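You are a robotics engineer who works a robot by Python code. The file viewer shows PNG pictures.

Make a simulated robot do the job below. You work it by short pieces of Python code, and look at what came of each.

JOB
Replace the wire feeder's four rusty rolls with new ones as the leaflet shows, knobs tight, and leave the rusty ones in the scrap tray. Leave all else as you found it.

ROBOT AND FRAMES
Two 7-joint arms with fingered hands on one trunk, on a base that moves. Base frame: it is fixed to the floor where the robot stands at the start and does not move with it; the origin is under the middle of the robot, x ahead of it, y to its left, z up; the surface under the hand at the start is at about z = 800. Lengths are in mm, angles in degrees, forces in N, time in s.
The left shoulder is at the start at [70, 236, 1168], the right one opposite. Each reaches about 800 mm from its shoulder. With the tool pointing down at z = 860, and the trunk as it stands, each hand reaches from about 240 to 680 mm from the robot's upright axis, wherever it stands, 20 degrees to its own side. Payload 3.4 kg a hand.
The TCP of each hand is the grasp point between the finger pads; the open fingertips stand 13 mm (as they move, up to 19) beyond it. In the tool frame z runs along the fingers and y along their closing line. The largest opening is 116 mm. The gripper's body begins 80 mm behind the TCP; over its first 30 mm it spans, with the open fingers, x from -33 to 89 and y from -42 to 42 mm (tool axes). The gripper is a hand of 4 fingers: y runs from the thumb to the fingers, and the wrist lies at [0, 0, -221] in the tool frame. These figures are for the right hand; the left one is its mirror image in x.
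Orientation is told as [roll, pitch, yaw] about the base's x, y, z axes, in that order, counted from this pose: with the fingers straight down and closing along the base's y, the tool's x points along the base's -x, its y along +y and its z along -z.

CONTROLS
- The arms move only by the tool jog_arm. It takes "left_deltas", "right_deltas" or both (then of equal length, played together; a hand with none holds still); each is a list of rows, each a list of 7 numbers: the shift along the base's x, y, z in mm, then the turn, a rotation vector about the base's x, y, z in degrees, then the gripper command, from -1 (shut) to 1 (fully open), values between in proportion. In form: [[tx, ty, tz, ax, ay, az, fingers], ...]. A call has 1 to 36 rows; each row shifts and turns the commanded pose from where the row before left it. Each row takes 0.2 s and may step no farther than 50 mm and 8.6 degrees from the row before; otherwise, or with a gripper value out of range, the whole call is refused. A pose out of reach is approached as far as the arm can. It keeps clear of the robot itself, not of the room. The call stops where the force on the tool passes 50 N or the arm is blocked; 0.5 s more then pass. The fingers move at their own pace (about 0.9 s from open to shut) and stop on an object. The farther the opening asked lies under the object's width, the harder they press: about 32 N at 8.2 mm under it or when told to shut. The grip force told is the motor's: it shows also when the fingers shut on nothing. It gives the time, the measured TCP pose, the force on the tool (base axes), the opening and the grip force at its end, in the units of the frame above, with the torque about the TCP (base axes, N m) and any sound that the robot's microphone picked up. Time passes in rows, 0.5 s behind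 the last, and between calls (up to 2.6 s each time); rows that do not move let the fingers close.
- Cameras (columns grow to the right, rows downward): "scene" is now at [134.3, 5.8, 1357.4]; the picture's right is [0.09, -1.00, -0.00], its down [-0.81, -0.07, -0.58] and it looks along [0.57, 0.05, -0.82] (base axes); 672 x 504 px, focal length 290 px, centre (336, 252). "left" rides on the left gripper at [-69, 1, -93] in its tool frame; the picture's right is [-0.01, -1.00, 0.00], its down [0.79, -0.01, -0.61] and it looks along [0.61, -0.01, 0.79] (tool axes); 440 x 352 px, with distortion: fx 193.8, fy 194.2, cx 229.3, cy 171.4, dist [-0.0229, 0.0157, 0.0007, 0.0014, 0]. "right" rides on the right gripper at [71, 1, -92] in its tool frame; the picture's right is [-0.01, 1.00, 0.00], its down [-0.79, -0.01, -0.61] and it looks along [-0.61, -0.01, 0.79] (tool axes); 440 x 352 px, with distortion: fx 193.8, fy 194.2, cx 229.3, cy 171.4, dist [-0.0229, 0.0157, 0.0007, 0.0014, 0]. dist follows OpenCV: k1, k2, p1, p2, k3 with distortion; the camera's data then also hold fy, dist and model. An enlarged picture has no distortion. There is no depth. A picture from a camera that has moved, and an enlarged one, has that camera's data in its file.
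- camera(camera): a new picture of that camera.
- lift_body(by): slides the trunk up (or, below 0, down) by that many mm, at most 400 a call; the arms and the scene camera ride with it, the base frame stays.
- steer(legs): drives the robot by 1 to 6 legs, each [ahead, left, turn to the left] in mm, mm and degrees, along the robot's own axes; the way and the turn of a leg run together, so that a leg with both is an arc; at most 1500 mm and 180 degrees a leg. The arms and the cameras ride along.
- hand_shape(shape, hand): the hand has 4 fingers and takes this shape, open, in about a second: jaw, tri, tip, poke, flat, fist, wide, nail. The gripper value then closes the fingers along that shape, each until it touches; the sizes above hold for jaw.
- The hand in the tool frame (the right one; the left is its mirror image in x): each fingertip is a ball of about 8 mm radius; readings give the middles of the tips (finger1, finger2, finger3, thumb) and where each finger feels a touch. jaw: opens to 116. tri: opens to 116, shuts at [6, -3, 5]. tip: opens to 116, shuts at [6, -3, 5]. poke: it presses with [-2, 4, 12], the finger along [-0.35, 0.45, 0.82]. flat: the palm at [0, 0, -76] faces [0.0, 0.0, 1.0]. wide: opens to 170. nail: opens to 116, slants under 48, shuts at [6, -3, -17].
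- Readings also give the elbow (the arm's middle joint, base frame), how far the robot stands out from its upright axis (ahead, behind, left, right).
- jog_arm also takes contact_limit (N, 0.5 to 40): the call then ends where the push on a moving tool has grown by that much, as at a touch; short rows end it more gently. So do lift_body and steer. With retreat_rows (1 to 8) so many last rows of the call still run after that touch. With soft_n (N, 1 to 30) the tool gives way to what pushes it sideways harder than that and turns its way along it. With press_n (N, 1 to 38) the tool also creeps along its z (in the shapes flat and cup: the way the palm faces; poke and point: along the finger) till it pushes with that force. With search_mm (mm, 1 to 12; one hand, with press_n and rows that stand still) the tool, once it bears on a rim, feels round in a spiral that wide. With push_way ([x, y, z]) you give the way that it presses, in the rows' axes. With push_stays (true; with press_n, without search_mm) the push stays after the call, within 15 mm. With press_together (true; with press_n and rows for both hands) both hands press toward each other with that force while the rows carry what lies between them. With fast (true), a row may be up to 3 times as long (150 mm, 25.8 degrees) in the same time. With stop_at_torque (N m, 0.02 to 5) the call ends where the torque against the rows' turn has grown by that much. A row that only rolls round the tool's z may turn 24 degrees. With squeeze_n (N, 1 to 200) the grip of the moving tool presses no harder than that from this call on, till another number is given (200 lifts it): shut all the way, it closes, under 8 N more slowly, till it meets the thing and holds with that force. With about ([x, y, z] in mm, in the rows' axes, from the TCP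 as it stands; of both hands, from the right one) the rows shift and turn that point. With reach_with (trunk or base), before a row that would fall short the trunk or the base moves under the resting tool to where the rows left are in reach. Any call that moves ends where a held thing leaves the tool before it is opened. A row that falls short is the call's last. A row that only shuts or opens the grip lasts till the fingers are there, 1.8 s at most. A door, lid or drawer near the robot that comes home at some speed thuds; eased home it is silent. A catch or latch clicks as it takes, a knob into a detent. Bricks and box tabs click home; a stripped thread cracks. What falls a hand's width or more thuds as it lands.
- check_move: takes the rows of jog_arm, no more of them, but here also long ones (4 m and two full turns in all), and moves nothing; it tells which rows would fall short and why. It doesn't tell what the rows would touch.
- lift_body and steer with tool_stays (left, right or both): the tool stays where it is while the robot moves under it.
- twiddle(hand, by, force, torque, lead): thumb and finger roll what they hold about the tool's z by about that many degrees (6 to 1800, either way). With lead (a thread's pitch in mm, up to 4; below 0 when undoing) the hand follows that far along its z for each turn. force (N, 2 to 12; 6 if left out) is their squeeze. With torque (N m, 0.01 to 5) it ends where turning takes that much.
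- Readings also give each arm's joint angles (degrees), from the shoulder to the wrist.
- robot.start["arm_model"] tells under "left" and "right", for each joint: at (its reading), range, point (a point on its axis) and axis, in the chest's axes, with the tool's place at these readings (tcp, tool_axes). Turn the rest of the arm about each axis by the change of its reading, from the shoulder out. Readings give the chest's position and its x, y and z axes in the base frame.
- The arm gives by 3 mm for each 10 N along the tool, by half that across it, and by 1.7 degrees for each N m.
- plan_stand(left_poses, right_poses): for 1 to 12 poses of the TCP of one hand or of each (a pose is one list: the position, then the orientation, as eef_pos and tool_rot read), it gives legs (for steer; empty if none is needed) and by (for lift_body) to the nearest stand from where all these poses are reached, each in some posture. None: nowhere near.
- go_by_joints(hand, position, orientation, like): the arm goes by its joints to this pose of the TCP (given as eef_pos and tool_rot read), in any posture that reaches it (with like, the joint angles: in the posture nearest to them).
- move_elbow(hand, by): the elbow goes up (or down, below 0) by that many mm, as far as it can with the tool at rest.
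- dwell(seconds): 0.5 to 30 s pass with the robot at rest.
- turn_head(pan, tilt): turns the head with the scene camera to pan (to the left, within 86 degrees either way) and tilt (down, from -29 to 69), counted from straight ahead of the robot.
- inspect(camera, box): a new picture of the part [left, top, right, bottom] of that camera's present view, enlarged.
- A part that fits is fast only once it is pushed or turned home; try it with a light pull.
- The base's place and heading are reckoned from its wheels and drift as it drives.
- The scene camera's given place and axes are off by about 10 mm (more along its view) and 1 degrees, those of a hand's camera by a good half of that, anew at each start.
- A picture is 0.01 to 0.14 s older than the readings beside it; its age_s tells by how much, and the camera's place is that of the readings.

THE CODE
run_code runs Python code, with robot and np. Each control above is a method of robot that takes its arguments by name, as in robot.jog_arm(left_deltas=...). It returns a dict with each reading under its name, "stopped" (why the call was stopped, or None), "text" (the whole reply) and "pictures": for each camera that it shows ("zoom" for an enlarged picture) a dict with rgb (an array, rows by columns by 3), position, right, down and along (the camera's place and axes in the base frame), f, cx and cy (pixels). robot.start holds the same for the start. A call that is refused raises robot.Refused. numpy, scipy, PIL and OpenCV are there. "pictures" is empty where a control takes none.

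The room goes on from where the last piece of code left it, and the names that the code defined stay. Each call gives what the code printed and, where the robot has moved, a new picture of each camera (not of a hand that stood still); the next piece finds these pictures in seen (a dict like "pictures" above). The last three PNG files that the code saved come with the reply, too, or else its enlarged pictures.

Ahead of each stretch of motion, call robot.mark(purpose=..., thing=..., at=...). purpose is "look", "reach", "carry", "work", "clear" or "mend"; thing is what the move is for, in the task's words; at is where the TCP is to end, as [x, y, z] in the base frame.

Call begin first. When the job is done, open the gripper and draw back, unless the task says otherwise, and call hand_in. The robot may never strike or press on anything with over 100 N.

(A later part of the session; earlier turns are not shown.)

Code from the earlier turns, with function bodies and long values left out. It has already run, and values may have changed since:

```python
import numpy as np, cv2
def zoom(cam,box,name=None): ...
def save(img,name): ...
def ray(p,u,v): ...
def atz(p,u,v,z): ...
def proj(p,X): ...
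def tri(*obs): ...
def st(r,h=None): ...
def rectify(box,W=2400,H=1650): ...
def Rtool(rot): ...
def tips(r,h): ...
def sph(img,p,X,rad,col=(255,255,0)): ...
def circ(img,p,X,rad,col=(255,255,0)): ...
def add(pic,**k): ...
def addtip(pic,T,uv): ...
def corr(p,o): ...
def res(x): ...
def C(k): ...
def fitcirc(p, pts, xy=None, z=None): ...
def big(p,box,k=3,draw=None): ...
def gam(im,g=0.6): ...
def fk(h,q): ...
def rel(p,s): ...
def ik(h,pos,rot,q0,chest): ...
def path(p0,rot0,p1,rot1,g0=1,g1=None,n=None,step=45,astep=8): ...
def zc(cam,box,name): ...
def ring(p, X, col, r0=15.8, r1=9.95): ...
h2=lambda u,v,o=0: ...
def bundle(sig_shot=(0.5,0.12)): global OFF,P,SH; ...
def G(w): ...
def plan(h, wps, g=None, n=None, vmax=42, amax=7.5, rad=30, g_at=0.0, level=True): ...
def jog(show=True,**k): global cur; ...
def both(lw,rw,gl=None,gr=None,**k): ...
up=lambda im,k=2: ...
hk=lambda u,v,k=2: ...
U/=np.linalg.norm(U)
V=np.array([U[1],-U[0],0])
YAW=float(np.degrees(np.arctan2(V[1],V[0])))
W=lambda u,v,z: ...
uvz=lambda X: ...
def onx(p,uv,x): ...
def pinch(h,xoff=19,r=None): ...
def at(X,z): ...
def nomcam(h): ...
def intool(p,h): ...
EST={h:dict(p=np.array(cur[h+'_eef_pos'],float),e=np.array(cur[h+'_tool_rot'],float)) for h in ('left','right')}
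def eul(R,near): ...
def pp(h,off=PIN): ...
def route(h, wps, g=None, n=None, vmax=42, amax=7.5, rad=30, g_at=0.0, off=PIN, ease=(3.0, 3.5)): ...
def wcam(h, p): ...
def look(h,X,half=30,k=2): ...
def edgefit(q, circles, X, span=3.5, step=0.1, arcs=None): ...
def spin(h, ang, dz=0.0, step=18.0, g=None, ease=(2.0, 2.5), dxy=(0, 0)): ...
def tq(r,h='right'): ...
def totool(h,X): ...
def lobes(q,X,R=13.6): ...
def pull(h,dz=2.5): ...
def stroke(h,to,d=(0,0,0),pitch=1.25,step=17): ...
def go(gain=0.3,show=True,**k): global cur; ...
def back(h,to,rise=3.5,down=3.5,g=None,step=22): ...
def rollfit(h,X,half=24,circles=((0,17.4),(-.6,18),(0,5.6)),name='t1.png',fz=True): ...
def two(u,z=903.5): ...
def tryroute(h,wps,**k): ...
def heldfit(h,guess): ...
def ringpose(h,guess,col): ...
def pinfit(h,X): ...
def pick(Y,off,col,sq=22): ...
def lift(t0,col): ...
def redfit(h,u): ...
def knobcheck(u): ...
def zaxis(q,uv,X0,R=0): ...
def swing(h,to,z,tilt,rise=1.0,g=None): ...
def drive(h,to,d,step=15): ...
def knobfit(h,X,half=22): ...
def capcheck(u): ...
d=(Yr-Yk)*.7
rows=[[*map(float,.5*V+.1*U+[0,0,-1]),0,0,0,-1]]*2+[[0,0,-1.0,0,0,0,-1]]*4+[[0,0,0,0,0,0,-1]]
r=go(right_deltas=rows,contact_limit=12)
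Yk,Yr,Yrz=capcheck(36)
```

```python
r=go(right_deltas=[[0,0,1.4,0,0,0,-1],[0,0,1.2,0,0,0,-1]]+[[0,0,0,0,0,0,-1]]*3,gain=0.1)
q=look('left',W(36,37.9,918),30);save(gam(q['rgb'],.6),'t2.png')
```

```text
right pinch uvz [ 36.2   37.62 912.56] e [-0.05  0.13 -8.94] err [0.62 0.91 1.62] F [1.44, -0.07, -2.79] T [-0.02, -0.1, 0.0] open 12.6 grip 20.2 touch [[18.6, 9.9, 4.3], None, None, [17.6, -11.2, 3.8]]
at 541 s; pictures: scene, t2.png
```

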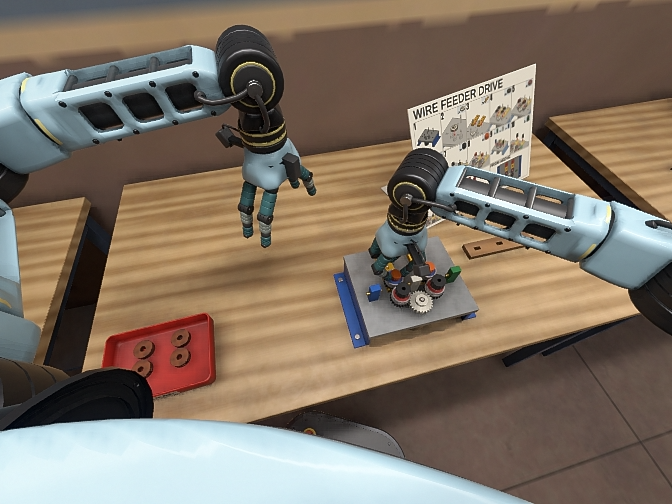

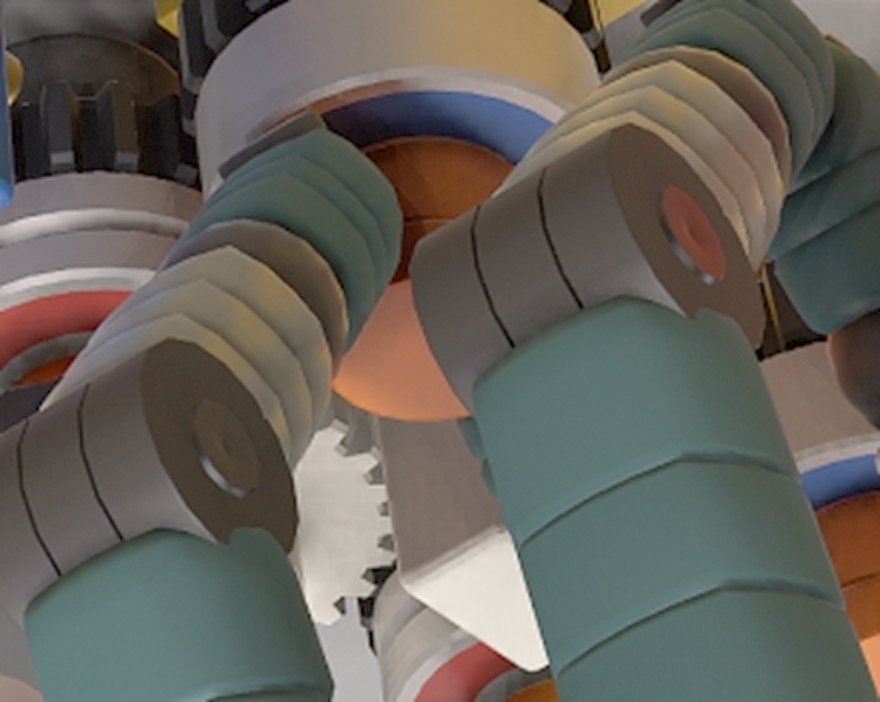

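```python
end=W(-170,-30,1040)
robot.mark(purpose='clear',thing='wire feeder',at=[float(x) for x in end+19*V+[0,0,5]])
g=G(32)
go(right_deltas=[[0,0,-.6,0,0,0,g],[0,0,.6,0,0,0,g]],show=False)
p=pp('right')
rows=route('right',[(at(p,1000),0,YAW),(end,0,YAW)],g=1.0,g_at=0.45,rad=35)
r=go(right_deltas=rows+[[0,0,0,0,0,0,1.0]])
a=robot.inspect(camera='scene',box=[345,220,480,325])['pictures']['zoom']['rgb']
b=robot.inspect(camera='scene',box=[95,300,225,400])['pictures']['zoom']['rgb']
save(np.hstack([a,b]),'t1.png')
q=look('left',W(0,30,905),85);save(gam(q['rgb'],.7),'t2.png')
q=look('right',W(0,30,905),85);save(gam(q['rgb'],.7),'t3.png')
```

```text
right pinch uvz [-170.75  -30.21 1041.41] e [-0.    0.   -9.02] err [-1.09 -2.4   4.7 ] F [1.1, -0.4, -0.7] T [0.01, 0.0, -0.01] open 115.1 grip 0.0 touch None
at 546 s; pictures: scene, right, t1.png, t2.png, t3.png
```

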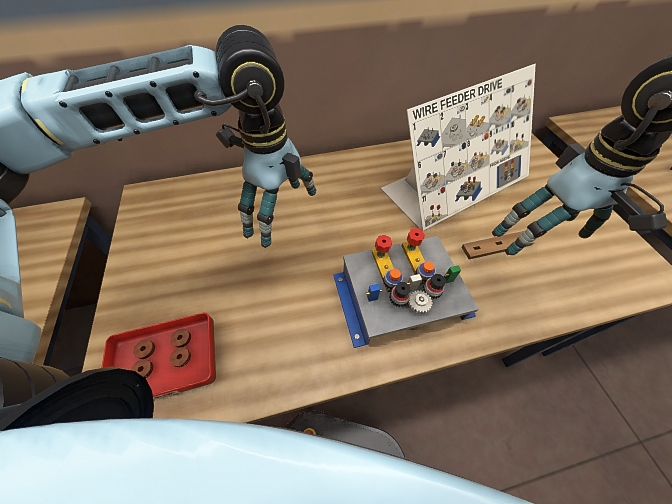

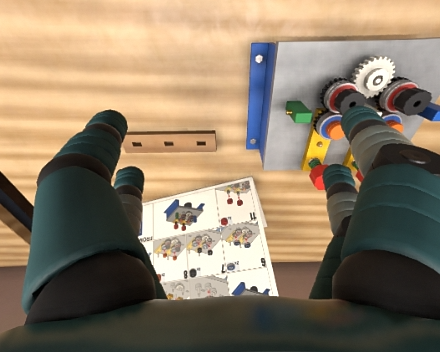

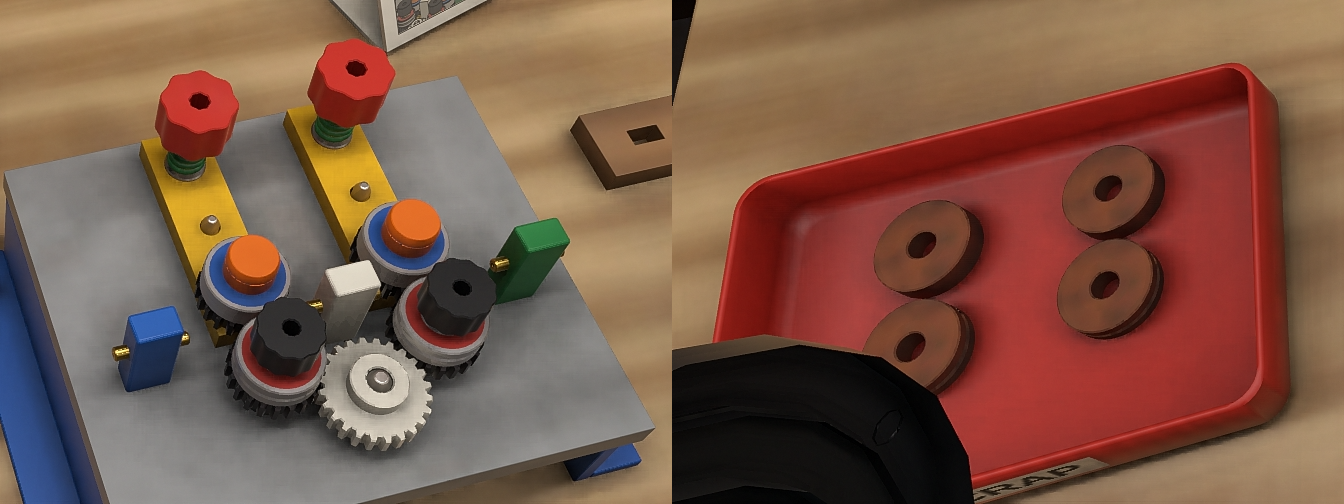

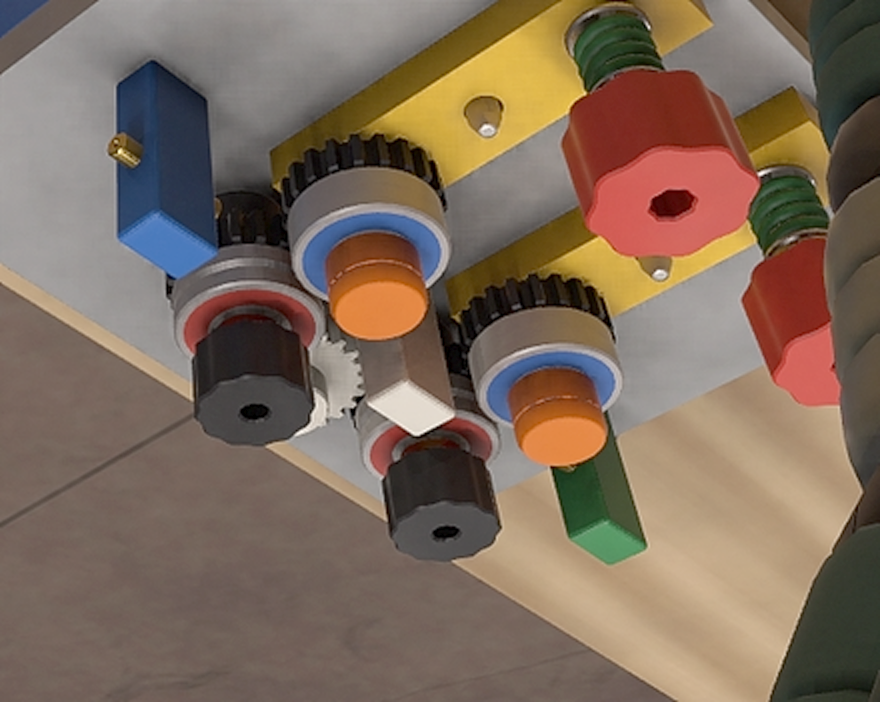

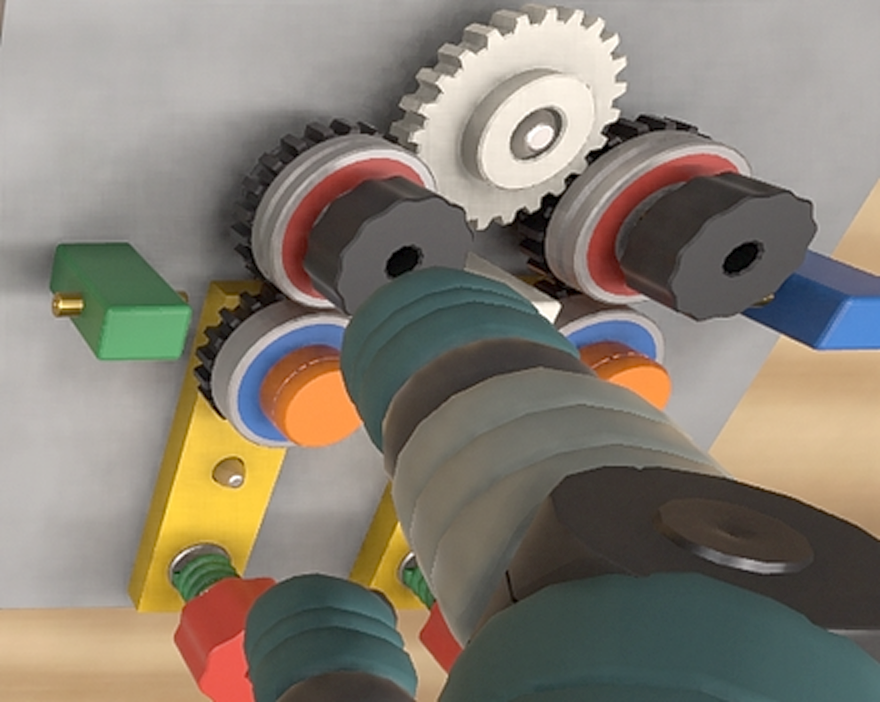

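```python
def zz(box): return robot.inspect(camera='scene',box=box)['pictures']['zoom']['rgb']
a=zz([410,105,480,185]);b=zz([465,85,540,165]);c=zz([410,160,480,232]);d=zz([465,135,540,205])
H=min(x.shape[0] for x in (a,b,c,d));Wd=min(x.shape[1] for x in (a,b,c,d))
save(np.vstack([np.hstack([a[:H,:Wd],b[:H,:Wd]]),np.hstack([c[:H,:Wd],d[:H,:Wd]])]),'t1.png')
save(np.hstack([robot.start['pictures']['scene']['rgb'],robot.camera(camera='scene')['pictures']['scene']['rgb']]),'t2.png')
q1=look('left',W(36,15,908),38);q2=look('left',W(-36,15,908),38);H=min(q1['rgb'].shape[0],q2['rgb'].shape[0])
save(np.hstack([gam(q1['rgb'],.6)[:H],gam(q2['rgb'],.6)[:H]]),'t3.png')
```

```text
at 546 s; pictures: t1.png, t2.png, t3.png
```

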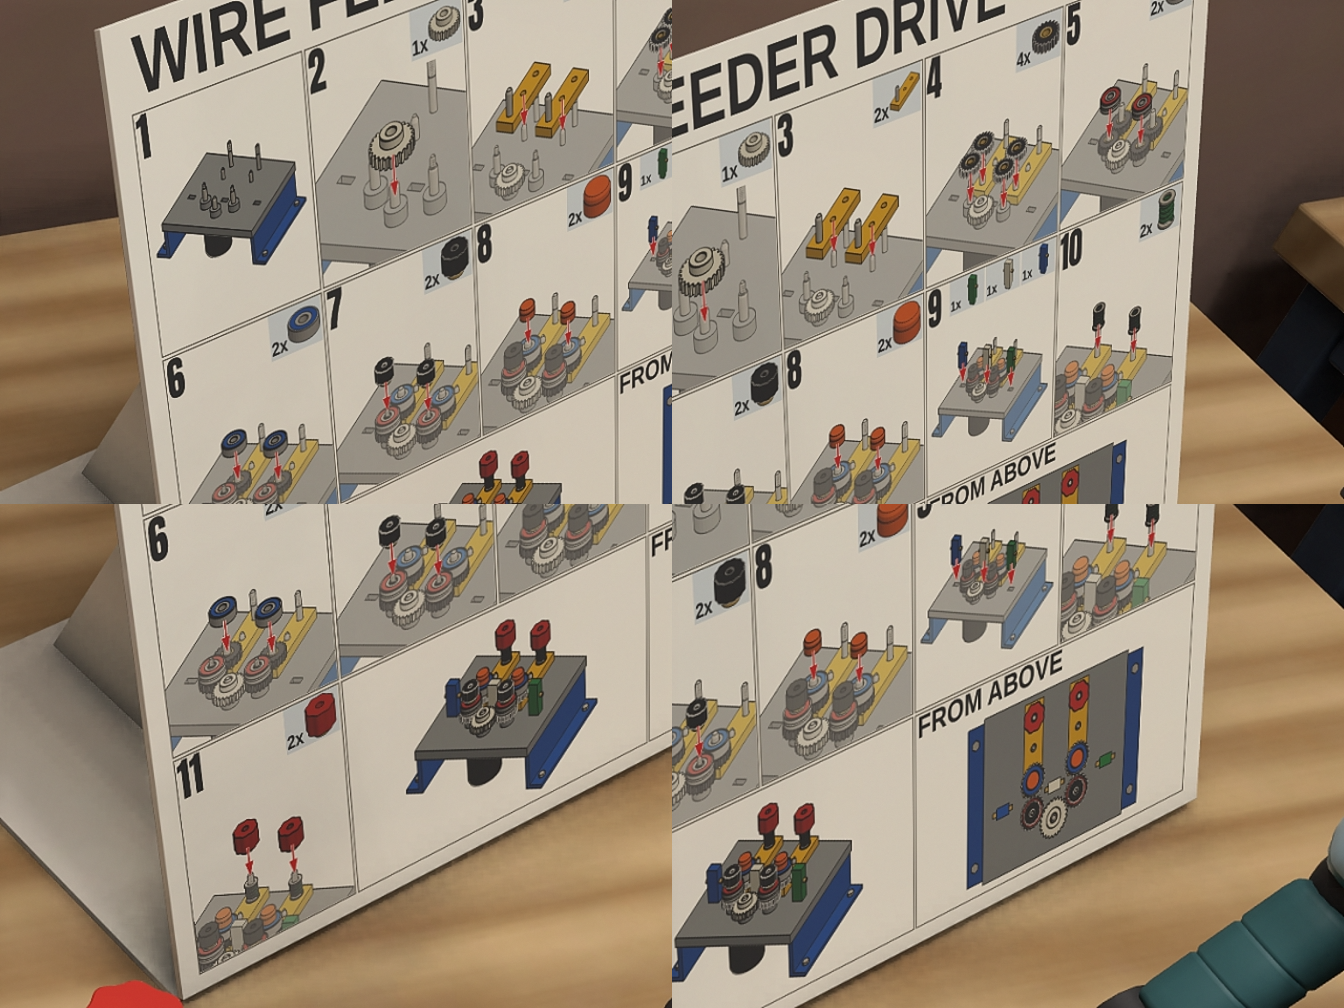

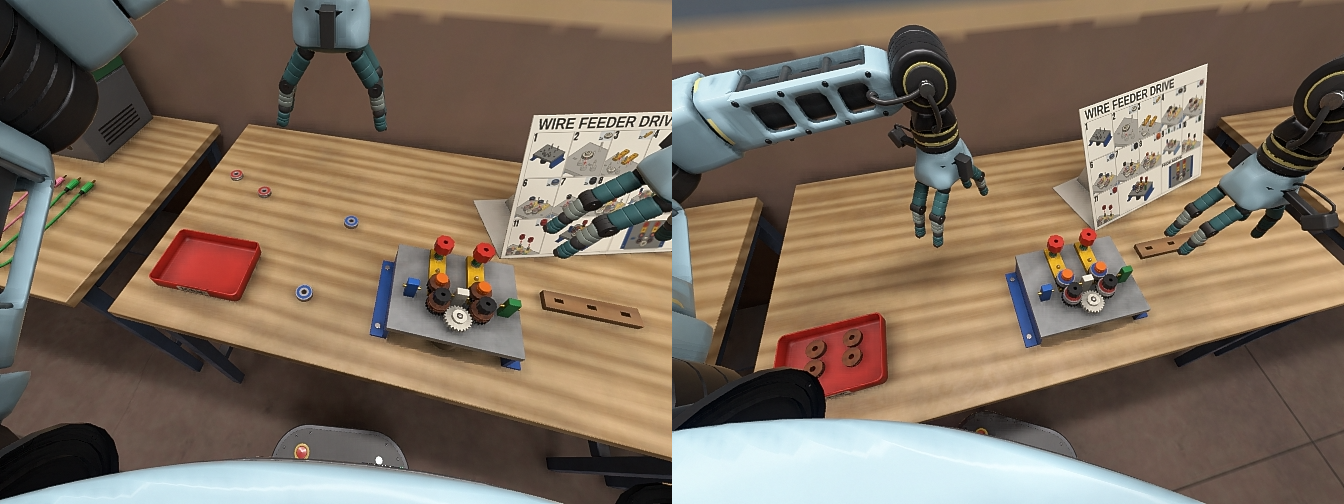

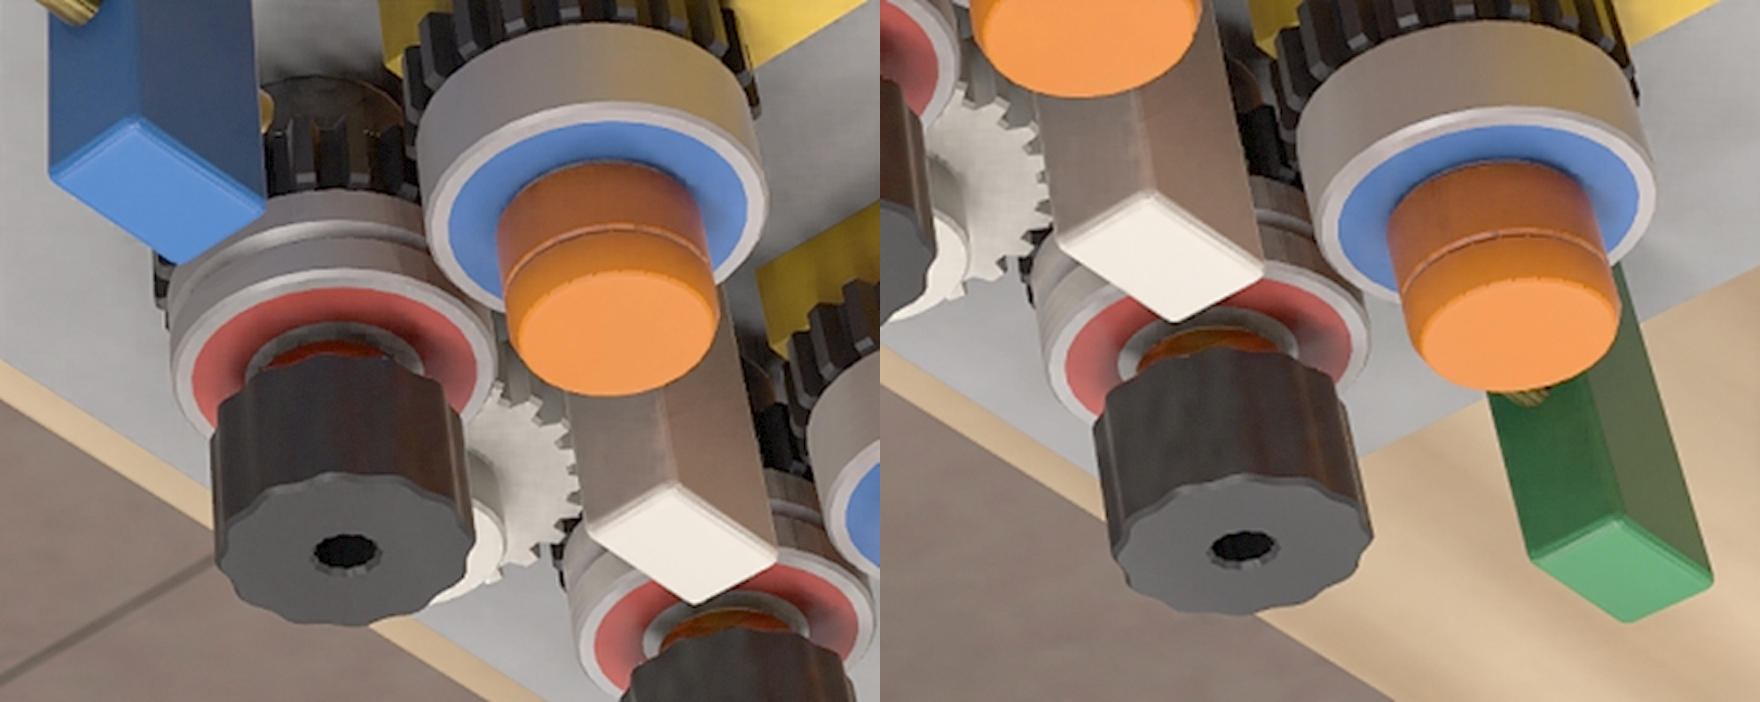

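Request:
hand_in()

```text
Handed in.
```

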